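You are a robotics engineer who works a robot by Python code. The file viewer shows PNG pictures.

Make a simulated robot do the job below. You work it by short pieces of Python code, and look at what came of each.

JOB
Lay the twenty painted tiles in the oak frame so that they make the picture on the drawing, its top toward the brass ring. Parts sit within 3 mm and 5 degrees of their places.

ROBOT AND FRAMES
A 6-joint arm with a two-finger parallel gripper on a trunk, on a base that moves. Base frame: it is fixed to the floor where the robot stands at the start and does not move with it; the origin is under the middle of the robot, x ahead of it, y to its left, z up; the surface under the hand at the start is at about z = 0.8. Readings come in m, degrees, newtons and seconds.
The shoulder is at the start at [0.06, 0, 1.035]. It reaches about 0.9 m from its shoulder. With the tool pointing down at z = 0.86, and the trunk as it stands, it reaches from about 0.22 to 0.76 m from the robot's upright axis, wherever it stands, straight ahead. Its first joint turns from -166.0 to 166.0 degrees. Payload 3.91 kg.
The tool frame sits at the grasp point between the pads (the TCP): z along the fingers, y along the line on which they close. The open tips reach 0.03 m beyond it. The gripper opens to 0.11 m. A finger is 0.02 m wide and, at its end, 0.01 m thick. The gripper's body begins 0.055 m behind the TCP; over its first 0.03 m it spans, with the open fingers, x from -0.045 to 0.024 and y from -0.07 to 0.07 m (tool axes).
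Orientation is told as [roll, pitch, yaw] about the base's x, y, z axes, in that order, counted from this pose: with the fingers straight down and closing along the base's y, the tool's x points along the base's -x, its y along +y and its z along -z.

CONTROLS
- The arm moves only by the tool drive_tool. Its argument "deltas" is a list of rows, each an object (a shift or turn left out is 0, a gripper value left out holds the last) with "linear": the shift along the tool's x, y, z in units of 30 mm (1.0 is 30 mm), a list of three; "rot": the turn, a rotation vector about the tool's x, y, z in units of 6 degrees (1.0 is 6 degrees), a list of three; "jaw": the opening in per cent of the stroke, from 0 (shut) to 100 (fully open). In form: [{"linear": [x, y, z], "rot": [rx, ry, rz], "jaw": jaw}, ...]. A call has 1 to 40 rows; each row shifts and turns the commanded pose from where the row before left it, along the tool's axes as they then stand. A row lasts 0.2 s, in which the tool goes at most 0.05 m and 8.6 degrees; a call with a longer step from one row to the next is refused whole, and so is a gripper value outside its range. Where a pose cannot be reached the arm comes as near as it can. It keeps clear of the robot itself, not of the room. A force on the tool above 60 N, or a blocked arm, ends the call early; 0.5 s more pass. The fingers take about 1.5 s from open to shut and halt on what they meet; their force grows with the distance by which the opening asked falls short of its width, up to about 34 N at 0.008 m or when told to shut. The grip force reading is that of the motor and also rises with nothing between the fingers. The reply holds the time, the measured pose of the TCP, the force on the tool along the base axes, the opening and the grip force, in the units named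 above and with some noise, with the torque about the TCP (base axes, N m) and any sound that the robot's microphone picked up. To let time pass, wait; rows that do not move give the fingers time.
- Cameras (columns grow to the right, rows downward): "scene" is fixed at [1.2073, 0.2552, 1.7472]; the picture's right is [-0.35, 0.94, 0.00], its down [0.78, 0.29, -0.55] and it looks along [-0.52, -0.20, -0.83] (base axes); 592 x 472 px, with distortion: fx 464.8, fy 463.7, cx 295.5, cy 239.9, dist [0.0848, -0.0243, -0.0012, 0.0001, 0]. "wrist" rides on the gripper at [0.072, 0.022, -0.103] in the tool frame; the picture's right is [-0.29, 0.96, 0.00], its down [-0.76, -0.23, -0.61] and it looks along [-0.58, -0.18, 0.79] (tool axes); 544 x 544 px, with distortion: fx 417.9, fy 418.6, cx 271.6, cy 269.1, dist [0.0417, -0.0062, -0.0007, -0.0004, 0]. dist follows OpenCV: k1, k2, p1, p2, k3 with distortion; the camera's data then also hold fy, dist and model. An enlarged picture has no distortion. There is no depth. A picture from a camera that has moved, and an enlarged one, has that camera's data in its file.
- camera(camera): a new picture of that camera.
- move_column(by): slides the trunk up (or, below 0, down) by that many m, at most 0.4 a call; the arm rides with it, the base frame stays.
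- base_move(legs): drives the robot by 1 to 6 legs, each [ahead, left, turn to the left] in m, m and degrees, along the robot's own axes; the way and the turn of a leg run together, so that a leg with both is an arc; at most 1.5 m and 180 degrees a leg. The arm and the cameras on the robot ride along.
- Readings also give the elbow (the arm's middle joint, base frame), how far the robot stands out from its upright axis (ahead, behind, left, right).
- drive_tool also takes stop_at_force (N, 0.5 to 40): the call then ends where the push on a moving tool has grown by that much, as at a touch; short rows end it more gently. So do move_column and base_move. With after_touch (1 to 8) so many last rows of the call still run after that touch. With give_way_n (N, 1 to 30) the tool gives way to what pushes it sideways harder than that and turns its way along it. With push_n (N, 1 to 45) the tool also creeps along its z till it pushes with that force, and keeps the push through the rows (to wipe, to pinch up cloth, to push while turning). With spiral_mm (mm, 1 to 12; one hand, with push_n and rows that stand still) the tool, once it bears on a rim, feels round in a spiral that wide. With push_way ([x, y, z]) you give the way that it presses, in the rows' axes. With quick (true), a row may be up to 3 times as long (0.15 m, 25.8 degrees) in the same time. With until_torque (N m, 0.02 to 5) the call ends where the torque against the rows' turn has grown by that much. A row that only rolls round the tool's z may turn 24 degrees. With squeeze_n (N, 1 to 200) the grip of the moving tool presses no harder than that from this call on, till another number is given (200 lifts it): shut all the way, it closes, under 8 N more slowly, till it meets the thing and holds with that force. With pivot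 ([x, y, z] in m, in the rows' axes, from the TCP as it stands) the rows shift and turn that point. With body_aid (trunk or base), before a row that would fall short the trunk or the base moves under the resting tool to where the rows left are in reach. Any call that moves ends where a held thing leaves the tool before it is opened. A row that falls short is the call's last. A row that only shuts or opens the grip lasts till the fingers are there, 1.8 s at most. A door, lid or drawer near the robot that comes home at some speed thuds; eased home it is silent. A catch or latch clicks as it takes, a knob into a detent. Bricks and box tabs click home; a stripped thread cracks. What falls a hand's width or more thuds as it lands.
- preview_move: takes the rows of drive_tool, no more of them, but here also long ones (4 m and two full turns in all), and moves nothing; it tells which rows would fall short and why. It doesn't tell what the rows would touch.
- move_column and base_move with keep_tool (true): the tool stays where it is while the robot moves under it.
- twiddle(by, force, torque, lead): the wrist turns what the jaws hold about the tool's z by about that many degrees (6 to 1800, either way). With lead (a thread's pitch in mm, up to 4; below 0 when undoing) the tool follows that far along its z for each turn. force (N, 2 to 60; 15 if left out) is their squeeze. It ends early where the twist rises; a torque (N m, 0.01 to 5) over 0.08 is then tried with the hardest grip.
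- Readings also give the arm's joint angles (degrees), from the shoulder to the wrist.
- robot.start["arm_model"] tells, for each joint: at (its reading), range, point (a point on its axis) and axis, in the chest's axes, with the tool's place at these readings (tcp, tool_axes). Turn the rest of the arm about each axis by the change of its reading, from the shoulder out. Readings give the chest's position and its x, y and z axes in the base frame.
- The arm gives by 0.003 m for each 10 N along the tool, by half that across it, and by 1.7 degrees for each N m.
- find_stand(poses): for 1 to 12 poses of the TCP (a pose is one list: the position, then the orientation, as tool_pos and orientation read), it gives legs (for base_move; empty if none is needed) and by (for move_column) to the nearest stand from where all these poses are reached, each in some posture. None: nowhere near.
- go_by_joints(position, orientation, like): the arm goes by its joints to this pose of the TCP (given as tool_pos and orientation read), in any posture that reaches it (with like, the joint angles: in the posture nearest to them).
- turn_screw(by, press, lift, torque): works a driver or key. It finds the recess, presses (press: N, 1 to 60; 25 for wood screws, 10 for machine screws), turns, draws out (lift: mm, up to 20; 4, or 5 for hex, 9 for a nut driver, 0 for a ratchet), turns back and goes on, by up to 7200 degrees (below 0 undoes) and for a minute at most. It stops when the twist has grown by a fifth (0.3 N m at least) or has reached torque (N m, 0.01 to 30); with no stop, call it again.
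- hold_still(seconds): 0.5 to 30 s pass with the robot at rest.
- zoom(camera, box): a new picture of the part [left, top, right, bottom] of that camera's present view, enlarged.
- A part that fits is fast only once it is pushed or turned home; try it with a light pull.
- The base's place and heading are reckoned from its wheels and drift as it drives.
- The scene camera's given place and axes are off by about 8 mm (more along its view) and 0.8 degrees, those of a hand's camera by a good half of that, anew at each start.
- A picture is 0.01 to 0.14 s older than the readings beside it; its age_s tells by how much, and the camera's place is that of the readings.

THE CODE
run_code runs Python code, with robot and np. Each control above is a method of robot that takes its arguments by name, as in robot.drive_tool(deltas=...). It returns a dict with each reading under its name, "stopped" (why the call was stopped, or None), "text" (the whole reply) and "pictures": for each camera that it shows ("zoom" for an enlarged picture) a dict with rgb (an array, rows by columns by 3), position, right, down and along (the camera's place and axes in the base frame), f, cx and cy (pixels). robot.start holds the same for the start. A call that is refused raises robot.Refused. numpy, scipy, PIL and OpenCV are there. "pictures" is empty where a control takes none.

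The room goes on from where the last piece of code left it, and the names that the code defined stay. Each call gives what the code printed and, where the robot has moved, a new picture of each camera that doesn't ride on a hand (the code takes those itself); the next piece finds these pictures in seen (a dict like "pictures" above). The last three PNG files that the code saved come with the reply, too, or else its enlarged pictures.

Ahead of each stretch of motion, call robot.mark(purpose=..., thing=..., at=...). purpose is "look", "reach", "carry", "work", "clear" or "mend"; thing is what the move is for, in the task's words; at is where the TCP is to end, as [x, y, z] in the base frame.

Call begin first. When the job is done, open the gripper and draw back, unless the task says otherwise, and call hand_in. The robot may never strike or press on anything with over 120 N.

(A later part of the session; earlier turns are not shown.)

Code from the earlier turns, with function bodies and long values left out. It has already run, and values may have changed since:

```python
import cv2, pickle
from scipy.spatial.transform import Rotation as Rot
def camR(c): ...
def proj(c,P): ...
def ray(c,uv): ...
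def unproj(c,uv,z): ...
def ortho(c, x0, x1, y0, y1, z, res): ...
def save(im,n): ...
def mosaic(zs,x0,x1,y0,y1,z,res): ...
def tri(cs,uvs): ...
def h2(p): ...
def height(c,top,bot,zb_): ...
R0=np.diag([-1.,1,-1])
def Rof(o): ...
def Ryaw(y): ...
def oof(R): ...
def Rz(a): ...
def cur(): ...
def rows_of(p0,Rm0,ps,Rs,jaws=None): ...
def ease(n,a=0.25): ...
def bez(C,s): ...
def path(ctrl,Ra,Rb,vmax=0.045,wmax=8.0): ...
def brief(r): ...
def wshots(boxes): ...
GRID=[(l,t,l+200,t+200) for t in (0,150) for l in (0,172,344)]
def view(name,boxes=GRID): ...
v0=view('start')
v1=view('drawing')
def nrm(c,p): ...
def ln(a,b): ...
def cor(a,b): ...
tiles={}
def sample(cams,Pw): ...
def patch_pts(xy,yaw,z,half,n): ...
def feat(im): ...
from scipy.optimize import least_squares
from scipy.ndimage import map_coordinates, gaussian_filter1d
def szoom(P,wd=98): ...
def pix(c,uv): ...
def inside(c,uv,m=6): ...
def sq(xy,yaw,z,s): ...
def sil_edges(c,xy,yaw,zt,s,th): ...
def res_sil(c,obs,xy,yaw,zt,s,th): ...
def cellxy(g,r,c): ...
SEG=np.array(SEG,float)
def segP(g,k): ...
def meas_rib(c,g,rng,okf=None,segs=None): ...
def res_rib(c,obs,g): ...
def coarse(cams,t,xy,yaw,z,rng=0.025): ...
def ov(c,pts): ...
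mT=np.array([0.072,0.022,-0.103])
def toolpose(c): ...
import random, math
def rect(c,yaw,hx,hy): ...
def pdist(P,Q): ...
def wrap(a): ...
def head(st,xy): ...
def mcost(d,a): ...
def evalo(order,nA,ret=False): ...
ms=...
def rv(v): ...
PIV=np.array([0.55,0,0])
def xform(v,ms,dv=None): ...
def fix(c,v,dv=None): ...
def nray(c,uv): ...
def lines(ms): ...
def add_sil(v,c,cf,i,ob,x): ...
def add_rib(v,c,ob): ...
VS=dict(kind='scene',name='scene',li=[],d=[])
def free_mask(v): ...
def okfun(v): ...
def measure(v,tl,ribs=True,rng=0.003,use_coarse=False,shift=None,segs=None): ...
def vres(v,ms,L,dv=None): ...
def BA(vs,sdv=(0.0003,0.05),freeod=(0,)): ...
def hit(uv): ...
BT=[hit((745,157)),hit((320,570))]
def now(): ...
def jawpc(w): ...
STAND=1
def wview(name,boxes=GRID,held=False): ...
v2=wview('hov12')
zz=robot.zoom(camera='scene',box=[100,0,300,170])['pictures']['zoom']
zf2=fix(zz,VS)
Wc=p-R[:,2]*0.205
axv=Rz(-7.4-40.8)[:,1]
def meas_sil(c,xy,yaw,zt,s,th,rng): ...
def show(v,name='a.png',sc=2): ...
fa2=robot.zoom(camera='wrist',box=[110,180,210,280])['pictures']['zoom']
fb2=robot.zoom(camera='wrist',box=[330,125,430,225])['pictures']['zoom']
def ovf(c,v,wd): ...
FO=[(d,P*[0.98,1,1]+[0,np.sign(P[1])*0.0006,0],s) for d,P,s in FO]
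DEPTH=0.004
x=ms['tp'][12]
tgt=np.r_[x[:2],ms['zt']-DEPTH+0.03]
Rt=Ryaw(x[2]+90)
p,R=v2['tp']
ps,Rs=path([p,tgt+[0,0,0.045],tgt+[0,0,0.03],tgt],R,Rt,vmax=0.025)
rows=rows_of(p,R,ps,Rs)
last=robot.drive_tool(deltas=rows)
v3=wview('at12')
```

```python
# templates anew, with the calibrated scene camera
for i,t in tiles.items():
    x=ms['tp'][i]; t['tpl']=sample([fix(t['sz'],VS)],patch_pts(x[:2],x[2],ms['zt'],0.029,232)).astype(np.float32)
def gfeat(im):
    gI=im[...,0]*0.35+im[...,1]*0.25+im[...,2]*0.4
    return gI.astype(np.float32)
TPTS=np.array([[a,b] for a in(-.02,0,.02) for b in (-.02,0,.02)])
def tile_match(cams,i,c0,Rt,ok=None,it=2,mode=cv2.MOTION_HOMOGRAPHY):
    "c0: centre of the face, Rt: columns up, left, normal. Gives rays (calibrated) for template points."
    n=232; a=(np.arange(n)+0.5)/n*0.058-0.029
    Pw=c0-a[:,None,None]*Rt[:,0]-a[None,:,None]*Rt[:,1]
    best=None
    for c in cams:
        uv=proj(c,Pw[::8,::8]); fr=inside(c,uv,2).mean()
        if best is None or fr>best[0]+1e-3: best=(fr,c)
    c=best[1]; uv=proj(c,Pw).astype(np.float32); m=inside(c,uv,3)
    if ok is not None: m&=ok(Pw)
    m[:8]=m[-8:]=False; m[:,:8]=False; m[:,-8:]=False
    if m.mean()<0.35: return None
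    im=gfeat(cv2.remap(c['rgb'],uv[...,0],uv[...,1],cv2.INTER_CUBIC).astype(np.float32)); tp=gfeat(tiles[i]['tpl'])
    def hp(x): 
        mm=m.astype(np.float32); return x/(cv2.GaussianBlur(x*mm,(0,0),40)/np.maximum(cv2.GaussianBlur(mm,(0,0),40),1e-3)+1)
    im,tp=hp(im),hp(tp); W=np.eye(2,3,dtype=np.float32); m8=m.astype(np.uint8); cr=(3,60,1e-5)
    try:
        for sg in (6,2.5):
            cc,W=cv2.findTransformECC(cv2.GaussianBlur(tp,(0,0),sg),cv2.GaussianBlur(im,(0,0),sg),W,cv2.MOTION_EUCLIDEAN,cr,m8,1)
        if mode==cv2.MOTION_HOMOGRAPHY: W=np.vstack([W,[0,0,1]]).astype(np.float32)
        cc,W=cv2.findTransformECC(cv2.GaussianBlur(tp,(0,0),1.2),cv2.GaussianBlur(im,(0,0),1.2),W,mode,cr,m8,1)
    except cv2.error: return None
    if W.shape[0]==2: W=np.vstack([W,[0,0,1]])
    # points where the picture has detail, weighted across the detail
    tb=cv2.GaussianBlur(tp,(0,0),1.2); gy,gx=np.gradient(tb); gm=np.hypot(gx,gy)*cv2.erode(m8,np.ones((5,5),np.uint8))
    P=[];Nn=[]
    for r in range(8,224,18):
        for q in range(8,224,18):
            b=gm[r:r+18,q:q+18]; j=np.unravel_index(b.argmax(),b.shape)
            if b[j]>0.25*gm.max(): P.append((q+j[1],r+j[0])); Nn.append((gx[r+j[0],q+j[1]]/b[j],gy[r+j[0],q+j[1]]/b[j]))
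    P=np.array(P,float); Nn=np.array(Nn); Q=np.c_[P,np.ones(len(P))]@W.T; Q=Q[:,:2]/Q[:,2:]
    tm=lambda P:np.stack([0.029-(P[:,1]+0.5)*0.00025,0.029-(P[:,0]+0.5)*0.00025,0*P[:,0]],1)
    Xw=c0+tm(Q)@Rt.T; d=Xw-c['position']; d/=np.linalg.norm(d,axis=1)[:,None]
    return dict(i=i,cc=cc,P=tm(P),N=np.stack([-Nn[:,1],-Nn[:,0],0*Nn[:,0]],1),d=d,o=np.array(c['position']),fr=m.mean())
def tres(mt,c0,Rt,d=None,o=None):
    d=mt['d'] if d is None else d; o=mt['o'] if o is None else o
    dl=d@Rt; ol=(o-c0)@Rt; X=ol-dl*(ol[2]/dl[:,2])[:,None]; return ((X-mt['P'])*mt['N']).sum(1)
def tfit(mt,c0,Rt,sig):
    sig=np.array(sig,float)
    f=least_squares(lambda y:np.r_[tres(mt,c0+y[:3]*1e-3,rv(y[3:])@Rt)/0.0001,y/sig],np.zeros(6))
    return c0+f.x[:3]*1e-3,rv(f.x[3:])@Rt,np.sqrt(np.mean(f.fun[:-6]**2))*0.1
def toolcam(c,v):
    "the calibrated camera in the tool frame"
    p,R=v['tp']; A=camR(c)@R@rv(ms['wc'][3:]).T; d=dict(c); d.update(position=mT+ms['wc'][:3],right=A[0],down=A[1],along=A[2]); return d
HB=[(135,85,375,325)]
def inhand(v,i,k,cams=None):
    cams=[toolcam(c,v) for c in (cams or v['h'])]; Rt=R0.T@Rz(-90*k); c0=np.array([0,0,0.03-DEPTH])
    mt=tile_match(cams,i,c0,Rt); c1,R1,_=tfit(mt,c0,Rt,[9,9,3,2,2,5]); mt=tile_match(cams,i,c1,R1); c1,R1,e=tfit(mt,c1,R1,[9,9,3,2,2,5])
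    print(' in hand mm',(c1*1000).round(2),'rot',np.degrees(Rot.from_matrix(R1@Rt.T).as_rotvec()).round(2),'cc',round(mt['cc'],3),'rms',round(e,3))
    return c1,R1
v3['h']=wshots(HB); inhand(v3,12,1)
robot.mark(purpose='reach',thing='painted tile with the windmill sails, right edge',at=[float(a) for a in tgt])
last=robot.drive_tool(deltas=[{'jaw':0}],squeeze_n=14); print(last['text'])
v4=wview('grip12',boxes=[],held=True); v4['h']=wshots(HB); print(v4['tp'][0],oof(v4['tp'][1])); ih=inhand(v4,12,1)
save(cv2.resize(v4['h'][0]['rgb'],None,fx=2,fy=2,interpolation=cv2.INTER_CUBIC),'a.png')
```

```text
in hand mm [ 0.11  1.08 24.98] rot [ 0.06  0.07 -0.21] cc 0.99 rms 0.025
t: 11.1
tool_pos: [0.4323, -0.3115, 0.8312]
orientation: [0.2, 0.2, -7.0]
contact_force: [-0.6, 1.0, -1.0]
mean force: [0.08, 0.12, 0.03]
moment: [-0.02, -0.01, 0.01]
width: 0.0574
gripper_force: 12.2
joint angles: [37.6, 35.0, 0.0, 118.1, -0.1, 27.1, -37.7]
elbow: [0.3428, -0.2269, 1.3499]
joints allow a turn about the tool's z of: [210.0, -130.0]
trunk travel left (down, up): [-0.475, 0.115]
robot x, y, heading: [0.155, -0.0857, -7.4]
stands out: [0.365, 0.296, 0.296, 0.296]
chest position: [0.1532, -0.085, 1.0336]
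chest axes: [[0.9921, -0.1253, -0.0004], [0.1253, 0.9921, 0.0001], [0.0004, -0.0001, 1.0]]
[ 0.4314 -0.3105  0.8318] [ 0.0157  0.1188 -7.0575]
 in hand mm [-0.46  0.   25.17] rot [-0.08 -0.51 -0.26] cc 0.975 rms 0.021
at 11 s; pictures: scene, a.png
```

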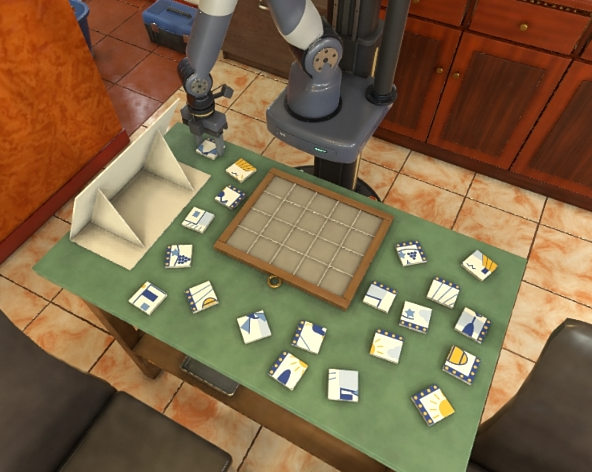

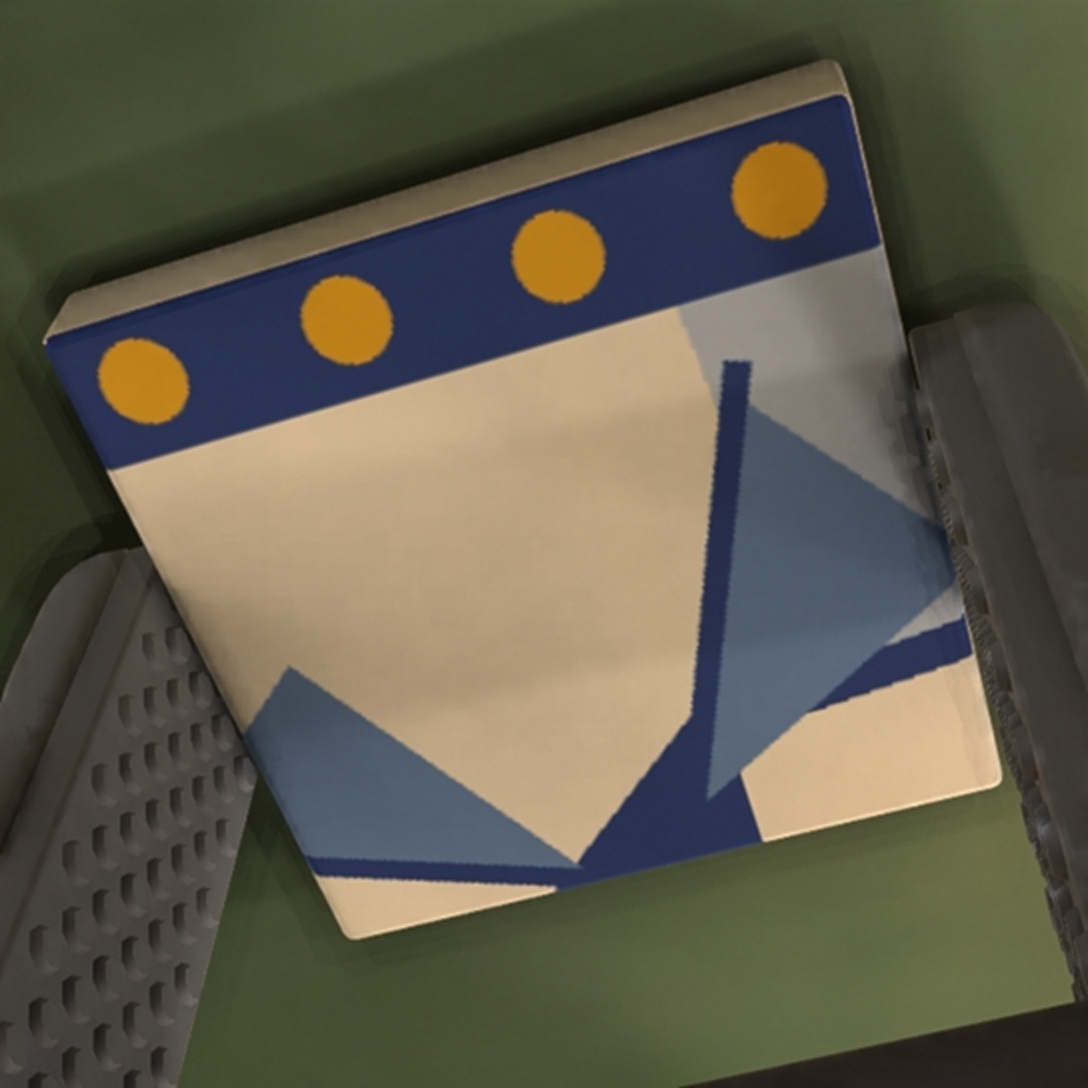

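```python
def S(x): x=np.clip(x,0,1); return x*x*(3-2*x)
def trap(t,T,ramp):
    ramp=min(ramp,T/2); u=np.linspace(0,T,600); vv=np.minimum(1,np.minimum(u,T-u)/ramp); s=np.r_[0,np.cumsum((vv[1:]+vv[:-1])/2)]
    return np.interp(t,u,s/s[-1])
def yawof(R): return oof(R)[2]
def hop(p0,Ra,p1,y0,y1,ztop,via=None,t_up=1.7,t_dn=1.6,tz=3.6):
    ctrl=[p0[:2]]+(list(via) if via is not None else [])+[p1[:2]]
    P=bez(ctrl,np.linspace(0,1,400)); L=np.r_[0,np.cumsum(np.linalg.norm(np.diff(P,axis=0),axis=1))]
    Tm=max(L[-1]/0.046,abs(y1-y0)/8.4,1.0)+2.0; n=int(np.ceil(t_up+Tm+t_dn)); Tm=n-t_up-t_dn
    t=np.arange(1,n+1.); e=trap(t-t_up,Tm,2.0); tz=min(tz,n/2)
    z=p0[2]+(ztop-p0[2])*S(t/tz)+(p1[2]-ztop)*S((t-(n-tz))/tz)
    tilt=Rot.from_matrix(Ryaw(y0).T@Ra).as_rotvec()
    ps=[np.array([np.interp(x*L[-1],L,P[:,0]),np.interp(x*L[-1],L,P[:,1]),zz_]) for x,zz_ in zip(e,z)]
    Rs=[Ryaw(y0+(y1-y0)*x)@Rot.from_rotvec(tilt*(1-x)).as_matrix() for x in e]
    return ps,Rs
def truepose(v):
    p,R=v['tp']; dv=v.get('dv',np.zeros(6)); od=ms['od'][v['stand']]; Z=Rz(od[2])
    return Z@(p+dv[:3]-PIV)+PIV+np.r_[od[:2],0],Z@rv(dv[3:])@R
def near(a,ref): return ref+wrap(a-ref)
ZF=ms['g'][4]-0.003
p,R=truepose(v3); i,k=12,1
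cxy=cellxy(ms['g'],*tiles[i]['cell']); y1=ms['g'][2]+90*k
tgt=np.r_[cxy,ZF+0.008+ih[0][2]+0.014]
ps,Rs=hop(p,R,tgt,yawof(R),y1,0.875,via=[(0.42,-0.17)])
rows=rows_of(p,R,ps,Rs); print(len(rows),robot.preview_move(deltas=rows)['text'])
print([round(np.linalg.norm(q[:2]-BT[0][:2]),3) for q in ps])
robot.mark(purpose='carry',thing='painted tile with the windmill sails, right edge',at=[float(a) for a in tgt-[0,0,0.014]])
last=robot.drive_tool(deltas=rows); brief(last)
v5=wview('hovc12',held=True); v5['h']=wshots(HB); print(v5['tp'][0],oof(v5['tp'][1]),tgt,y1); ih=inhand(v5,12,1)
print(measure(v5,[8,9,10,11],rng=0.003)); show(v5)
BA([VS,v0,v1,v2,v3,v5])
```

```text
17 every row is in reach
[np.float64(0.086), np.float64(0.086), np.float64(0.086), np.float64(0.09), np.float64(0.098), np.float64(0.108), np.float64(0.12), np.float64(0.133), np.float64(0.147), np.float64(0.163), np.float64(0.179), np.float64(0.196), np.float64(0.214), np.float64(0.231), np.float64(0.24), np.float64(0.241), np.float64(0.241)]
{'t': 13.2, 'tool_pos': [0.4561, -0.2073, 0.8762], 'orientation': [-0.3, 0.1, 25.1], 'contact_force': [0.1, 0.4, 0.3], 'width': 0.0337, 'gripper_force': 0.3, 'joint angles': [17.5, 23.0, 0.0, 124.8, -0.5, 32.0, -49.5], 'stopped': 'stopped in row 9: the held thing left the tool; the commanded pose is now the measured one'}
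[ 0.4565 -0.2064  0.8748] [-0.347  0.04  25.074] [ 0.6168 -0.0884  0.8584] 84.27690175853812
Traceback (most recent call last):
  File "code22", line 56, in inhand
    mt=tile_match(cams,i,c0,Rt); c1,R1,_=tfit(mt,c0,Rt,[9,9,3,2,2,5]); mt=tile_match(cams,i,c1,R1); c1,R1,e=tfit(mt,c1,R1,[9,9,3,2,2,5])
                                                                                                            ~~~~^^^^^^^^^^^^^^^^^^^^^^^^
  File "code22", line 48, in tfit
    f=least_squares(lambda y:np.r_[tres(mt,c0+y[:3]*1e-3,rv(y[3:])@Rt)/0.0001,y/sig],np.zeros(6))
  File "code22", line 48, in <lambda>
    f=least_squares(lambda y:np.r_[tres(mt,c0+y[:3]*1e-3,rv(y[3:])@Rt)/0.0001,y/sig],np.zeros(6))
                                   ~~~~^^^^^^^^^^^^^^^^^^^^^^^^^^^^^^^
  File "code22", line 44, in tres
    d=mt['d'] if d is None else d; o=mt['o'] if o is None else o
      ~~^^^^^
TypeError: 'NoneType' object is not subscriptable
at 15 s; pictures: scene, 136_zoom.png, 137_zoom.png, 138_zoom.png
```

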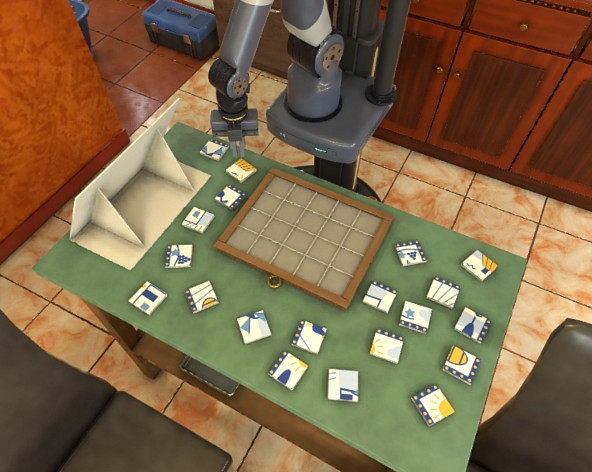

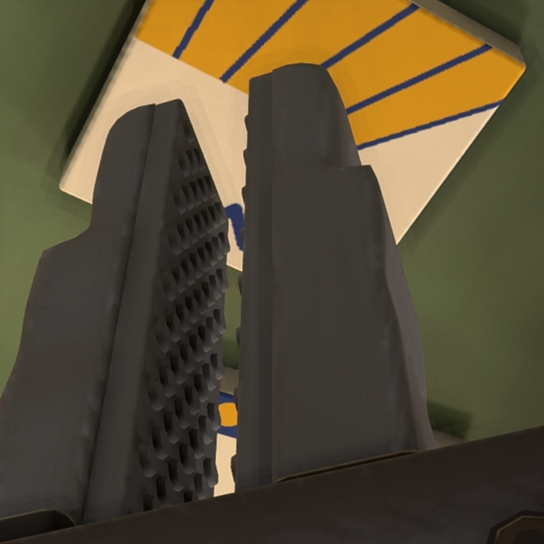

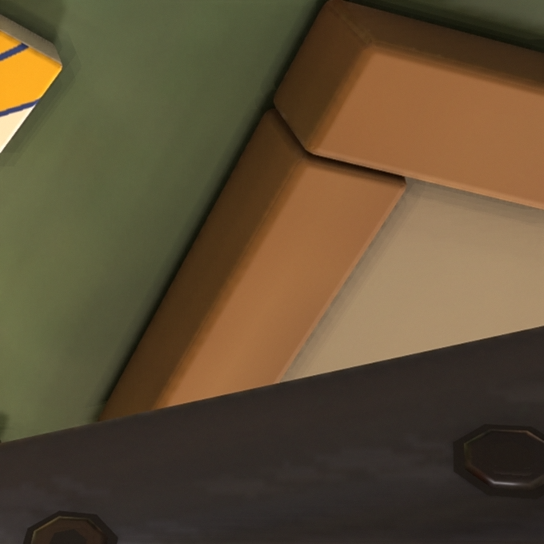

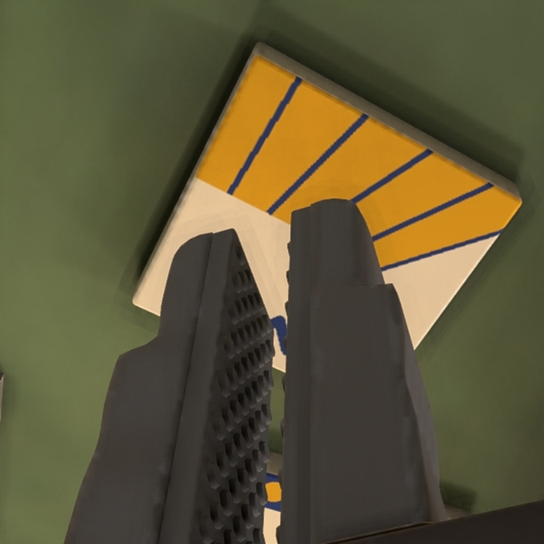

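```python
print(last['text'])
c=szoom(np.r_[ms['tp'][12][:2],0.806]); cf=fix(c,VS); save(cv2.resize(c['rgb'],None,fx=2,fy=2,interpolation=cv2.INTER_CUBIC),'a.png')
def refind(i,x,z,rng=0.03,angs=range(-30,31,4),cam=None):
    cf=cam or fix(szoom(np.r_[x[:2],z]),VS)
    (xy,s),a=max(((coarse([cf],tiles[i],x[:2],x[2]+a,z,rng),a) for a in angs),key=lambda t:t[0][1])
    c0,Rt=np.r_[xy,z],Rz(x[2]+a)
    for _ in range(2):
        mt=tile_match([cf],i,c0,Rt,mode=cv2.MOTION_AFFINE)
        if mt is None: return None,s,0
        c0,Rt,e=tfit(mt,c0,Rt,[9,9,0.001,0.001,0.001,9])
    return np.r_[c0[:2],np.degrees(np.arctan2(Rt[1,0],Rt[0,0]))],mt['cc'],e
print(refind(12,ms['tp'][12],ms['zt'],cam=cf),ms['tp'][12])
for j,(q,Q) in enumerate(zip(ps[:10],Rs)): print(j+1,q.round(4),round(yawof(Q),1))
r=robot.camera(camera='wrist'); print(r.keys()); save(r['pictures']['wrist']['rgb'],'b.png')
```

```text
t: 13.2
tool_pos: [0.4561, -0.2073, 0.8762]
orientation: [-0.3, 0.1, 25.1]
contact_force: [0.1, 0.4, 0.3]
moment: [0.02, 0.0, 0.0]
width: 0.0337
gripper_force: 0.3
joint angles: [17.5, 23.0, 0.0, 124.8, -0.5, 32.0, -49.5]
elbow: [0.3137, -0.1425, 1.3829]
joints allow a turn about the tool's z of: [220.0, -120.0]
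trunk travel left (down, up): [-0.475, 0.115]
robot x, y, heading: [0.155, -0.0858, -7.4]
stands out: [0.371, 0.296, 0.296, 0.296]
chest position: [0.1531, -0.0846, 1.0335]
chest axes: [[0.9921, -0.1252, -0.0003], [0.1252, 0.9921, -0.0003], [0.0003, 0.0003, 1.0]]
stopped in row 9: the held thing left the tool; the commanded pose is now the measured one
(array([  0.4298,  -0.2999, -93.2233]), 0.9972092281738432, np.float64(0.010079556616260353)) [  0.4308  -0.3107 -96.8238]
1 [ 0.4311 -0.3112  0.8401] -7.0
2 [ 0.4311 -0.3106  0.8571] -6.8
3 [ 0.4306 -0.2999  0.8718] -3.7
4 [ 0.4316 -0.2766  0.875 ] 3.1
5 [ 0.4367 -0.2504  0.875 ] 10.9
6 [ 0.446  -0.2255  0.875 ] 18.7
7 [ 0.459  -0.2022  0.875 ] 26.5
8 [ 0.4752 -0.1811  0.875 ] 34.3
9 [ 0.4939 -0.162   0.875 ] 42.1
10 [ 0.5144 -0.145   0.875 ] 49.9
dict_keys(['stopped', 'text', 'taken', 'pictures'])
at 15 s; pictures: a.png, b.png
```

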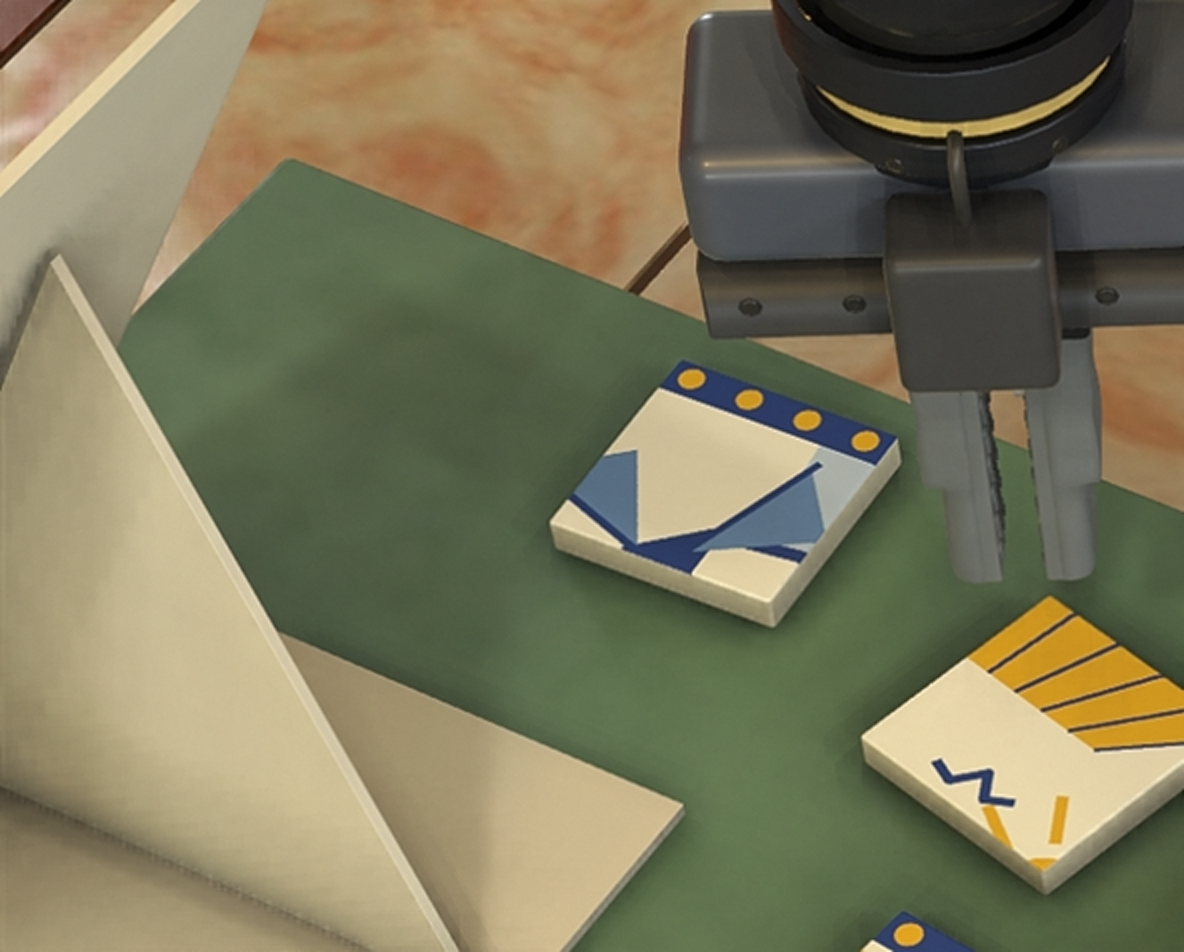

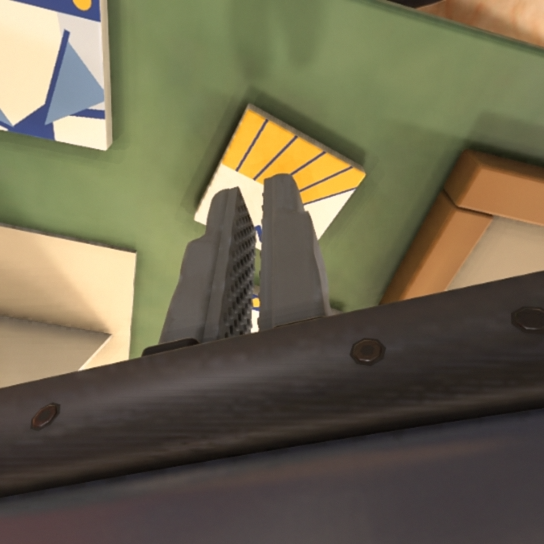

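```python
ms_tp12_old=ms['tp'][12].copy()
x12,_,_=refind(12,ms['tp'][12],ms['zt'],cam=cf)
p,R=now(); y1=x12[2]+90
tgt=np.r_[x12[:2],ms['zt']+0.03+0.006]
ps,Rs=path([p,np.r_[tgt[:2],0.878],tgt+[0,0,0.02],tgt],R,Ryaw(y1),vmax=0.025)
rows=rows_of(p,R,ps,Rs,[jawpc(0.072)]*len(ps)); print(len(rows))
robot.mark(purpose='mend',thing='painted tile with the windmill sails, right edge (slipped)',at=[float(a) for a in tgt-[0,0,0.013]])
last=robot.drive_tool(deltas=rows,squeeze_n=200); brief(last)
v6=wview('re12',boxes=[]); v6['h']=wshots(HB); print(v6['tp'][0],oof(v6['tp'][1]),tgt,y1)
cams=[toolcam(c,v6) for c in v6['h']]; Rt=R0.T@Rz(-90); c0=np.array([0,0,0.036])
for _ in range(2): mt=tile_match(cams,12,c0,Rt); c0,Rt,e=tfit(mt,c0,Rt,[9,9,3,2,2,5])
print(c0*1000,np.degrees(Rot.from_matrix(Rt@(R0.T@Rz(-90)).T).as_rotvec()),mt['cc'])
if last['width']>0.069 and abs(c0[1])<0.003:
    rows=[{'linear':[0,0,0.003/0.03]}]*3+[{'linear':[0,0,0.001/0.03]}]*8
    last=robot.drive_tool(deltas=rows,stop_at_force=3); print(last['text'])
    v7=wview('touch12',boxes=[]); v7['h']=wshots(HB); print(v7['tp'][0],oof(v7['tp'][1])); inhand(v7,12,1)
    save(cv2.resize(v7['h'][0]['rgb'],None,fx=2,fy=2,interpolation=cv2.INTER_CUBIC),'a.png')
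```

```text
7
{'t': 16.5, 'tool_pos': [0.4297, -0.3002, 0.8433], 'orientation': [-0.1, 0.1, -3.4], 'contact_force': [-0.4, 0.1, 0.9], 'width': 0.0716, 'gripper_force': 0.1, 'joint angles': [36.3, 32.2, 0.0, 119.8, -0.1, 28.1, -39.9], 'stopped': None}
[ 0.4289 -0.3014  0.842 ] [-0.1507  0.0356 -3.5113] [ 0.4298 -0.2999  0.8419] -3.223283827857273
[-1.3832  0.2362 35.6157] [ 0.0619  0.003  -0.4141] 0.9918698078080284
t: 18.7
tool_pos: [0.4301, -0.2997, 0.8294]
orientation: [-0.1, 0.1, -3.4]
contact_force: [-0.7, 0.9, 1.8]
moment: [0.06, -0.03, 0.04]
width: 0.0716
gripper_force: 0.1
joint angles: [36.1, 34.6, 0.0, 119.9, -0.1, 25.5, -39.8]
elbow: [0.3446, -0.22, 1.3518]
joints allow a turn about the tool's z of: [210.0, -130.0]
trunk travel left (down, up): [-0.475, 0.115]
robot x, y, heading: [0.155, -0.0857, -7.4]
stands out: [0.361, 0.296, 0.296, 0.296]
chest position: [0.1532, -0.0849, 1.0335]
chest axes: [[0.9921, -0.1253, -0.0003], [0.1253, 0.9921, 0.0], [0.0003, -0.0001, 1.0]]
stopped in row 9: the force on the tool changed by as much as was asked; the commanded pose now lies on the row's line, as far along as the tool got
[ 0.4295 -0.2971  0.8294] [-0.1041  0.0488 -3.4153]
 in hand mm [-1.1  -0.62 22.55] rot [ 0.02  0.12 -0.34] cc 0.992 rms 0.02
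at 19 s; pictures: scene, a.png
```

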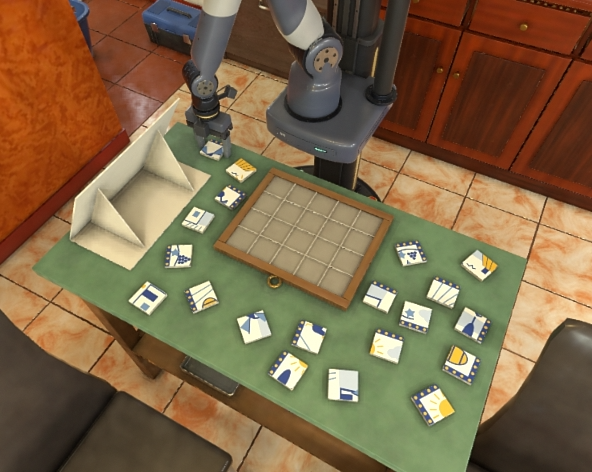

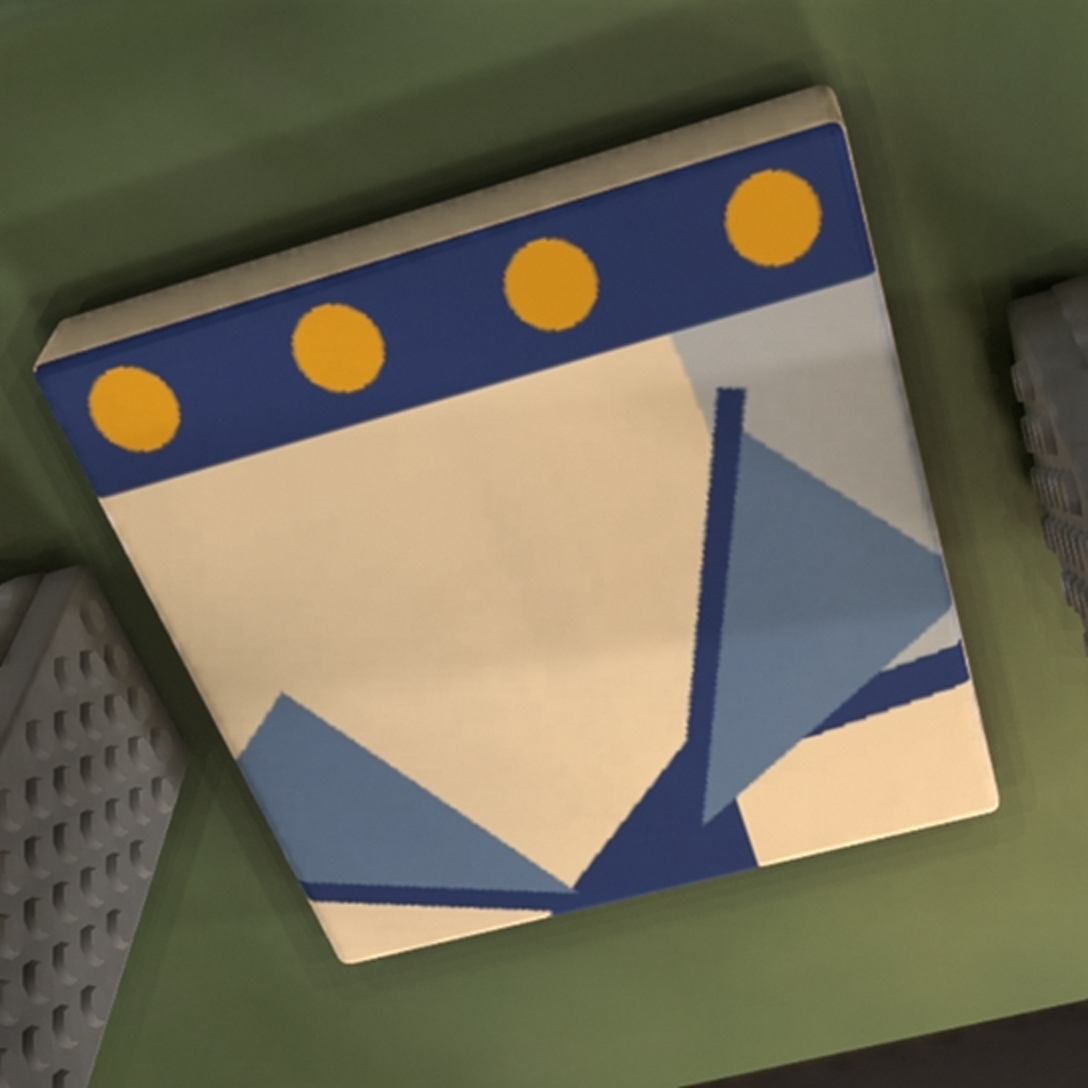

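```python
robot.mark(purpose='mend',thing='painted tile with the windmill sails, right edge (slipped)',at=[0.43,-0.30,0.837])
last=robot.drive_tool(deltas=[{'linear':[-0.0008/0.03,0,-0.0009/0.03]},{'jaw':0}]); brief(last)
def hv(name):
    c=wshots(HB); return dict(name=name,h=c,tp=toolpose(c[0]))
a=hv('g'); inhand(a,12,1)
last=robot.drive_tool(deltas=[{'linear':[0,0,-0.003/0.03]}]*2); brief(last)
b=hv('l'); ih=inhand(b,12,1)
last=robot.hold_still(seconds=1.0); brief(last); print(last.get('mean force'))
b2=hv('l2'); ih=inhand(b2,12,1)
save(np.hstack([a['h'][0]['rgb'],b2['h'][0]['rgb']]),'a.png')
```

```text
{'t': 19.9, 'tool_pos': [0.4318, -0.3002, 0.8305], 'orientation': [0.1, 0.1, -3.4], 'contact_force': [-0.3, -0.4, 0.8], 'width': 0.057, 'gripper_force': 34.5, 'joint angles': [36.1, 34.5, 0.0, 119.8, -0.1, 25.8, -39.8], 'stopped': None}
 in hand mm [-1.33 -0.01 24.05] rot [-0.07 -0.52 -0.4 ] cc 0.979 rms 0.017
{'t': 20.6, 'tool_pos': [0.4287, -0.2995, 0.8365], 'orientation': [0.0, 0.1, -3.4], 'contact_force': [0.2, 0.1, -1.1], 'width': 0.057, 'gripper_force': 33.5, 'joint angles': [36.2, 33.4, 0.0, 119.7, -0.1, 27.0, -39.8], 'stopped': None}
 in hand mm [-1.31 -0.01 24.02] rot [-0.07 -0.5  -0.4 ] cc 0.979 rms 0.016
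{'t': 21.6, 'tool_pos': [0.4286, -0.2994, 0.8362], 'orientation': [0.1, 0.2, -3.4], 'contact_force': [0.5, 0.0, -0.1], 'width': 0.057, 'gripper_force': 34.5, 'joint angles': [36.2, 33.5, 0.0, 119.7, -0.1, 27.0, -39.8], 'stopped': None}
[-0.15, 0.09, -0.58]
 in hand mm [-1.32 -0.01 24.04] rot [-0.08 -0.51 -0.4 ] cc 0.979 rms 0.017
at 22 s; pictures: scene, a.png
```

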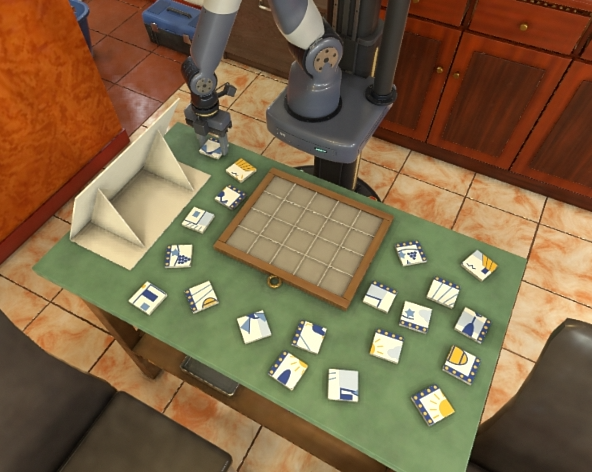

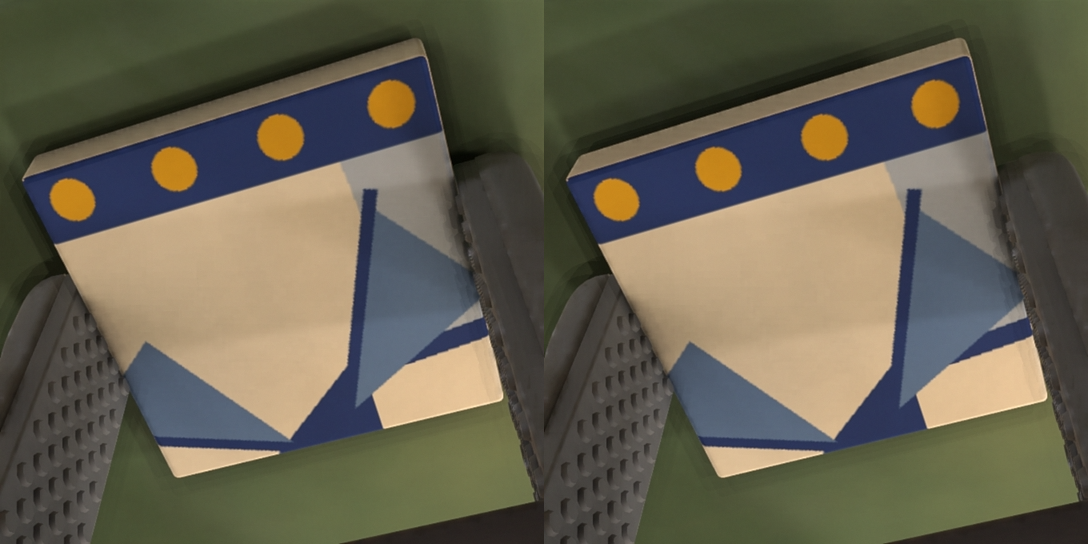

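```python
def inhand(v,i,k,cams=None,z0=0.024,pr=True):
    cams=[toolcam(c,v) for c in (cams or v['h'])]; Rt=R0.T@Rz(-90*k); c1,R1=np.array([0,0,z0]),Rt
    ok=lambda P:~((np.abs(P[...,1])>0.0215)&(np.abs(P[...,0])<0.021))
    for _ in range(2):
        mt=tile_match(cams,i,c1,R1,ok)
        if mt is None: return None
        c1,R1,e=tfit(mt,c1,R1,[9,9,3,.3,.3,5])
    if pr: print(' in hand mm',(c1*1000).round(2),'rot',np.degrees(Rot.from_matrix(R1@Rt.T).as_rotvec()).round(2),'cc',round(mt['cc'],3),'rms',round(e,3))
    return c1,R1
for v in (v3,v4,v7,a,b,b2): ih=inhand(v,12,1)
ms['tp'][12]=ms_tp12_old
i,k=12,1
p=np.array([0.4295,-0.2992,0.8365]); R=Rof([0.0,0.1,-3.4])
cxy=cellxy(ms['g'],*tiles[i]['cell']); y1=ms['g'][2]+90*k
tgt=np.r_[cxy,ZF+0.008+ih[0][2]+0.012]
ps,Rs=hop(p,R,tgt,yawof(R),y1,0.872,via=[(0.425,-0.17)],t_up=1.0)
rows=rows_of(p,R,ps,Rs); print(len(rows))
robot.mark(purpose='carry',thing='painted tile with the windmill sails, right edge',at=[float(a) for a in tgt-[0,0,0.01]])
last=robot.drive_tool(deltas=rows); brief(last)
v5=wview('hovc12',held=True); v5['h']=wshots(HB); print(v5['tp'][0],oof(v5['tp'][1]),tgt,y1); ih=inhand(v5,12,1)
print(measure(v5,[8,9,10,11],rng=0.004)); show(v5)
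```

```text
in hand mm [ 0.04  1.05 25.1 ] rot [ 0.04 -0.02 -0.2 ] cc 0.992 rms 0.012
 in hand mm [-0.13  0.12 24.55] rot [-0.01 -0.03 -0.23] cc 0.988 rms 0.007
 in hand mm [-1.11 -0.62 22.57] rot [ 0.01  0.08 -0.33] cc 0.993 rms 0.016
 in hand mm [-0.97  0.12 23.4 ] rot [-0.01 -0.02 -0.36] cc 0.99 rms 0.014
 in hand mm [-0.95  0.12 23.36] rot [-0.02  0.   -0.36] cc 0.99 rms 0.014
 in hand mm [-0.95  0.12 23.36] rot [-0.02  0.01 -0.36] cc 0.99 rms 0.014
16
{'t': 25.8, 'tool_pos': [0.6165, -0.0889, 0.8549], 'orientation': [0.0, 0.2, 84.2], 'contact_force': [0.3, 0.4, -0.9], 'width': 0.057, 'gripper_force': 34.0, 'joint angles': [-7.9, 39.4, 0.0, 99.9, -0.2, 40.7, -83.2], 'stopped': None}
[ 0.6177 -0.0879  0.8549] [-0.0244  0.1898 84.0437] [ 0.6168 -0.0884  0.8546] 84.27690175853812
 in hand mm [-0.94  0.12 23.31] rot [-0.22 -0.1  -0.31] cc 0.977 rms 0.006
{'rib': 7}
at 26 s; pictures: scene, a.png
```

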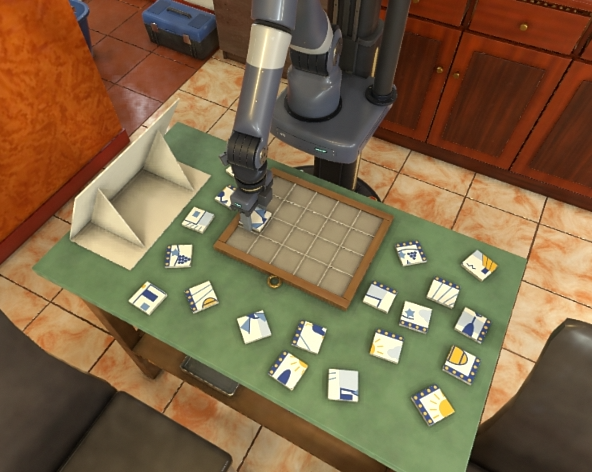

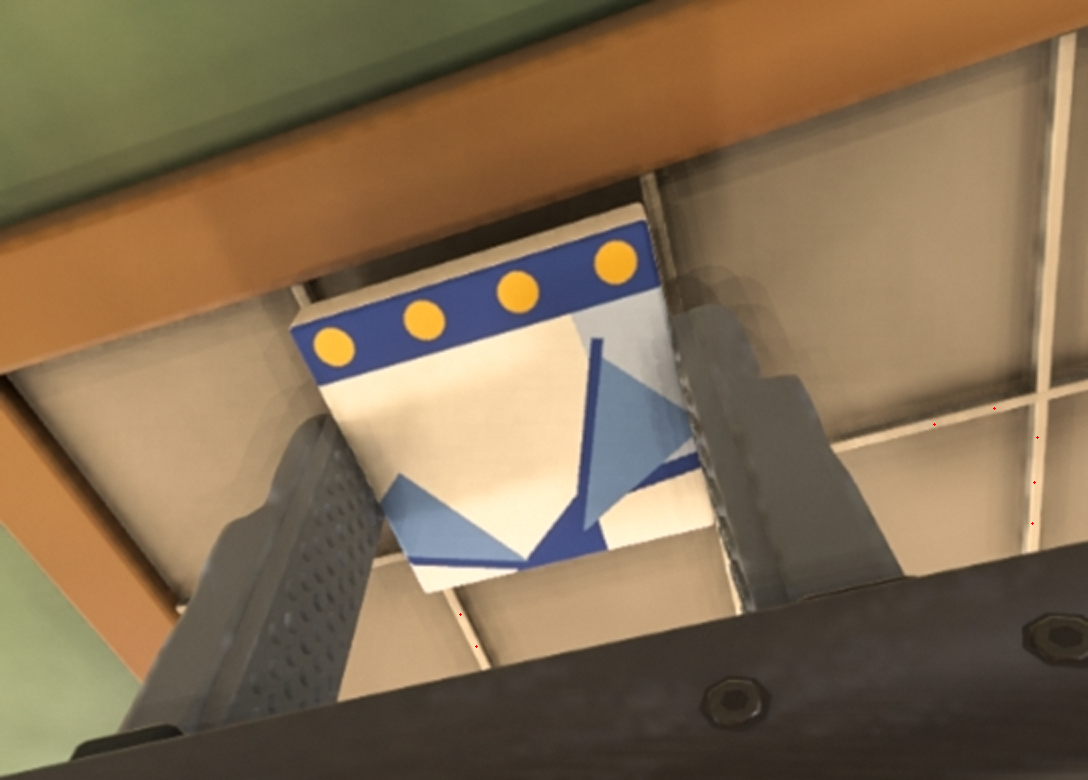

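```python
def meas_rib(c,g,rng,okf=None,segs=None):
    obs=[]; fl=c['rgb'].astype(np.float32).sum(2); o=np.arange(-rng-0.0016,rng+0.0016,0.00005); fs=np.linspace(0.08,0.92,10)
    for k in (range(len(SEG)) if segs is None else segs):
        A_,B_=segP(g,k); t=(B_-A_)/np.linalg.norm(B_-A_); n=np.array([-t[1],t[0],0])
        Q=A_+(B_-A_)*fs[:,None]; E=Q[:,None]+o[[0,len(o)//2,-1],None]*n
        good=inside(c,proj(c,E),3).all(1)
        if not good.any(): continue
        if okf is not None: good&=okf(E).all(1)
        for q in Q[good]:
            uv=proj(c,q+o[:,None,None]*n+np.linspace(-0.001,0.001,5)[None,:,None]*t).astype(np.float32)
            pr=cv2.remap(fl,uv[...,0],uv[...,1],cv2.INTER_LINEAR).mean(1); d=gaussian_filter1d(pr,2.5,order=1); best=(0,)
            for wd in range(33,54):
                s=np.minimum(d[:-wd],-d[wd:]); s2=s+0.15*(d[:-wd]-d[wd:]); j=s2.argmax()
                if s2[j]>best[0]: best=(s2[j],j,wd,s[j])
            if len(best)==1 or best[3]<0.006*pr.max() or best[2] in(33,53): continue
            _,j,wd,_=best; obs.append((k,proj(c,q+n*(o[j]+o[j+wd])/2),wd*0.05))
    return obs
placed={}   # tile -> (x,y,yaw) as measured in the frame
ZP=[ZF+0.008]
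def placed_ok(v):
    "ribs are usable where neither the gripper nor a laid tile hides them"
    ok=okfun(v); o=fix(v['full'],v)['position']
    def f(P):
        r=ok(P)
        for x in placed.values():
            for z in (ms['g'][4],ZP[0]):
                X=o+(P-o)*((z-o[2])/(P[...,2]-o[2]))[...,None]; L=(X-np.r_[x[:2],z])@Rz(x[2])
                r=r&(np.abs(L[...,:2]).max(-1)>0.0295)
        return r
    return f
def observe(v,rng,loose):
    measure(v,loose,ribs=False,rng=max(rng,0.0012)); okr=placed_ok(v); ok=okfun(v); cams=[fix(c,v) for c in v['z']]; n0=len(v['li'])
    for c,cf in zip(v['z'],cams): add_rib(v,c,meas_rib(cf,ms['g'],rng,okr))
    v['mt']=[]; Q,o=xform(v,ms); cw=[fix(v['full'],v)]
    for i,x in placed.items():
        c0=np.r_[x[:2],ZP[0]]; Pq=patch_pts(x[:2],x[2],ZP[0],0.029,10)
        if ok(Pq).mean()<0.36: continue
        cs_=[c for c in cams if inside(c,proj(c,Pq)[ok(Pq)],2).mean()>0.9] or cw
        mt=tile_match(cs_,i,c0,Rz(x[2]),ok,mode=cv2.MOTION_AFFINE)
        if mt is not None and mt['cc']>0.93 and len(mt['P'])>=8: mt['dn']=mt['d']@Q; v['mt'].append(mt)
    return n0,len(v['li'])-n0,[(m['i'],round(m['cc'],2)) for m in v['mt']]
def solve(v,prior):
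    L=lines(ms); sg=np.array([1.2,1.2,0.8,0.12,0.12,0.3]); sc=np.array([1e-3]*3+[1.]*3)
    def rs(y):
        dv=y*sc; r=[vres(v,ms,L,dv)] if v['li'] else []
        Q,o=xform(v,ms,dv)
        for m in v['mt']: x=placed[m['i']]; r.append(tres(m,np.r_[x[:2],ZP[0]],Rz(x[2]),m['dn']@Q.T,o)*min(1,math.sqrt(15/len(m['P']))))
        return np.concatenate(r) if r else np.zeros(0)
    def fun(y):
        r=rs(y)/0.0003; return np.r_[r/(1+(r/0.7)**2)**0.25,(y-prior/sc)/sg]
    f=least_squares(fun,v.get('dv',prior)/sc); v['dv']=f.x*sc; r=np.abs(rs(f.x))*1000
    v['cov']=np.linalg.inv(f.jac.T@f.jac)
    return (round(np.median(r),3),round(np.percentile(r,90),3)) if len(r) else None
def locate(v,loose,exp=None,pr=True,rngs=(0.003,0.001)):
    p,R=v['tp']; pm=(p+v['p'])/2
    if exp is not None:
        od=ms['od'][v['stand']]; pm=(pm+Rz(-od[2])@(exp-PIV-np.r_[od[:2],0])+PIV)/2
    prior=np.r_[pm-p,0,0,0]; v['dv']=prior.copy()
    for rng in rngs: n=observe(v,rng,loose); e=solve(v,prior)
    p,R=truepose(v)
    if pr: print(' seen',n,'fit',e,'off prior',((v['dv']-prior)*[1e3,1e3,1e3,1,1,1]).round(2),'sd',np.sqrt(np.diag(v['cov']))[[0,1,2,5]].round(2))
    return p,R
def tile_err(i,p,R,ih):
    c=p+R@ih[0]; Rt=R@ih[1]; g=ms['g']; e=(Rz(-g[2])@np.r_[c[:2]-cellxy(g,*tiles[i]['cell']),0])[:2]
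    return c,e,wrap(np.degrees(np.arctan2(Rt[1,0],Rt[0,0]))-g[2])
loose=[j for j in tiles if j!=12]
p,R=locate(v5,loose,exp=tgt); print(p,oof(R)); print(tile_err(12,p,R,ih)); show(v5)
c=fix(szoom(p+R@ih[0]),VS); save(c['rgb'],'b.png')
BA([VS,v0,v1,v2,v3,v5],sdv=(0.0009,0.1)); p,R=truepose(v5); print(tile_err(12,p,R,ih))
```

```text
seen (0, 26, []) fit (np.float64(0.019), np.float64(0.11)) off prior [-0.35  0.51 -0.29 -0.01  0.01 -0.09] sd [0.21 0.32 0.27 0.15]
[ 0.6166 -0.0879  0.8545] [-0.0154  0.1967 83.9519]
(array([ 0.6165, -0.087 ,  0.8311]), array([-0.0003,  0.0013]), np.float64(-0.011156904094576703))
sc [ 0.0029 -0.0001 -0.0079  0.0811  0.4064  1.3316] 
wc [-0.0033  0.0031  0.0009  0.0178  0.0012  0.004 ] +- [0.0004 0.0004 0.0007 0.0922 0.079  0.1511] 
zt 0.8061 +- 0.0009 s 0.0581 th 0.00773 g [ 0.5992  0.0377 -5.8285  0.0618  0.8144] +- [0.0009 0.0008 0.1452 0.0001 0.0009] 
od {0: array([ 0.0025, -0.0027, -0.2806]), 1: array([0., 0., 0.]), 2: array([0., 0., 0.])}
scene 1377 med mm 0.038 p90 0.102 None
start 214 med mm 0.038 p90 0.103 [ 0.     -0.      0.0004 -0.0231 -0.0641 -0.0044]
drawing 87 med mm 0.075 p90 0.815 [-0.0002  0.0001  0.     -0.0493  0.0263  0.0349]
hov12 53 med mm 0.021 p90 0.05 [ 0.0003  0.0006  0.0005  0.0197 -0.0164 -0.029 ]
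at12 37 med mm 0.017 p90 0.041 [ 0.0002 -0.0007 -0.0006 -0.0016  0.012   0.0025]
hovc12 26 med mm 0.015 p90 0.091 [-0.0003  0.     -0.0003 -0.0122  0.0096 -0.024 ]
(array([ 0.6173, -0.087 ,  0.8313]), array([-0.0003,  0.0014]), np.float64(0.1620043360104546))
at 26 s; pictures: a.png, b.png
```

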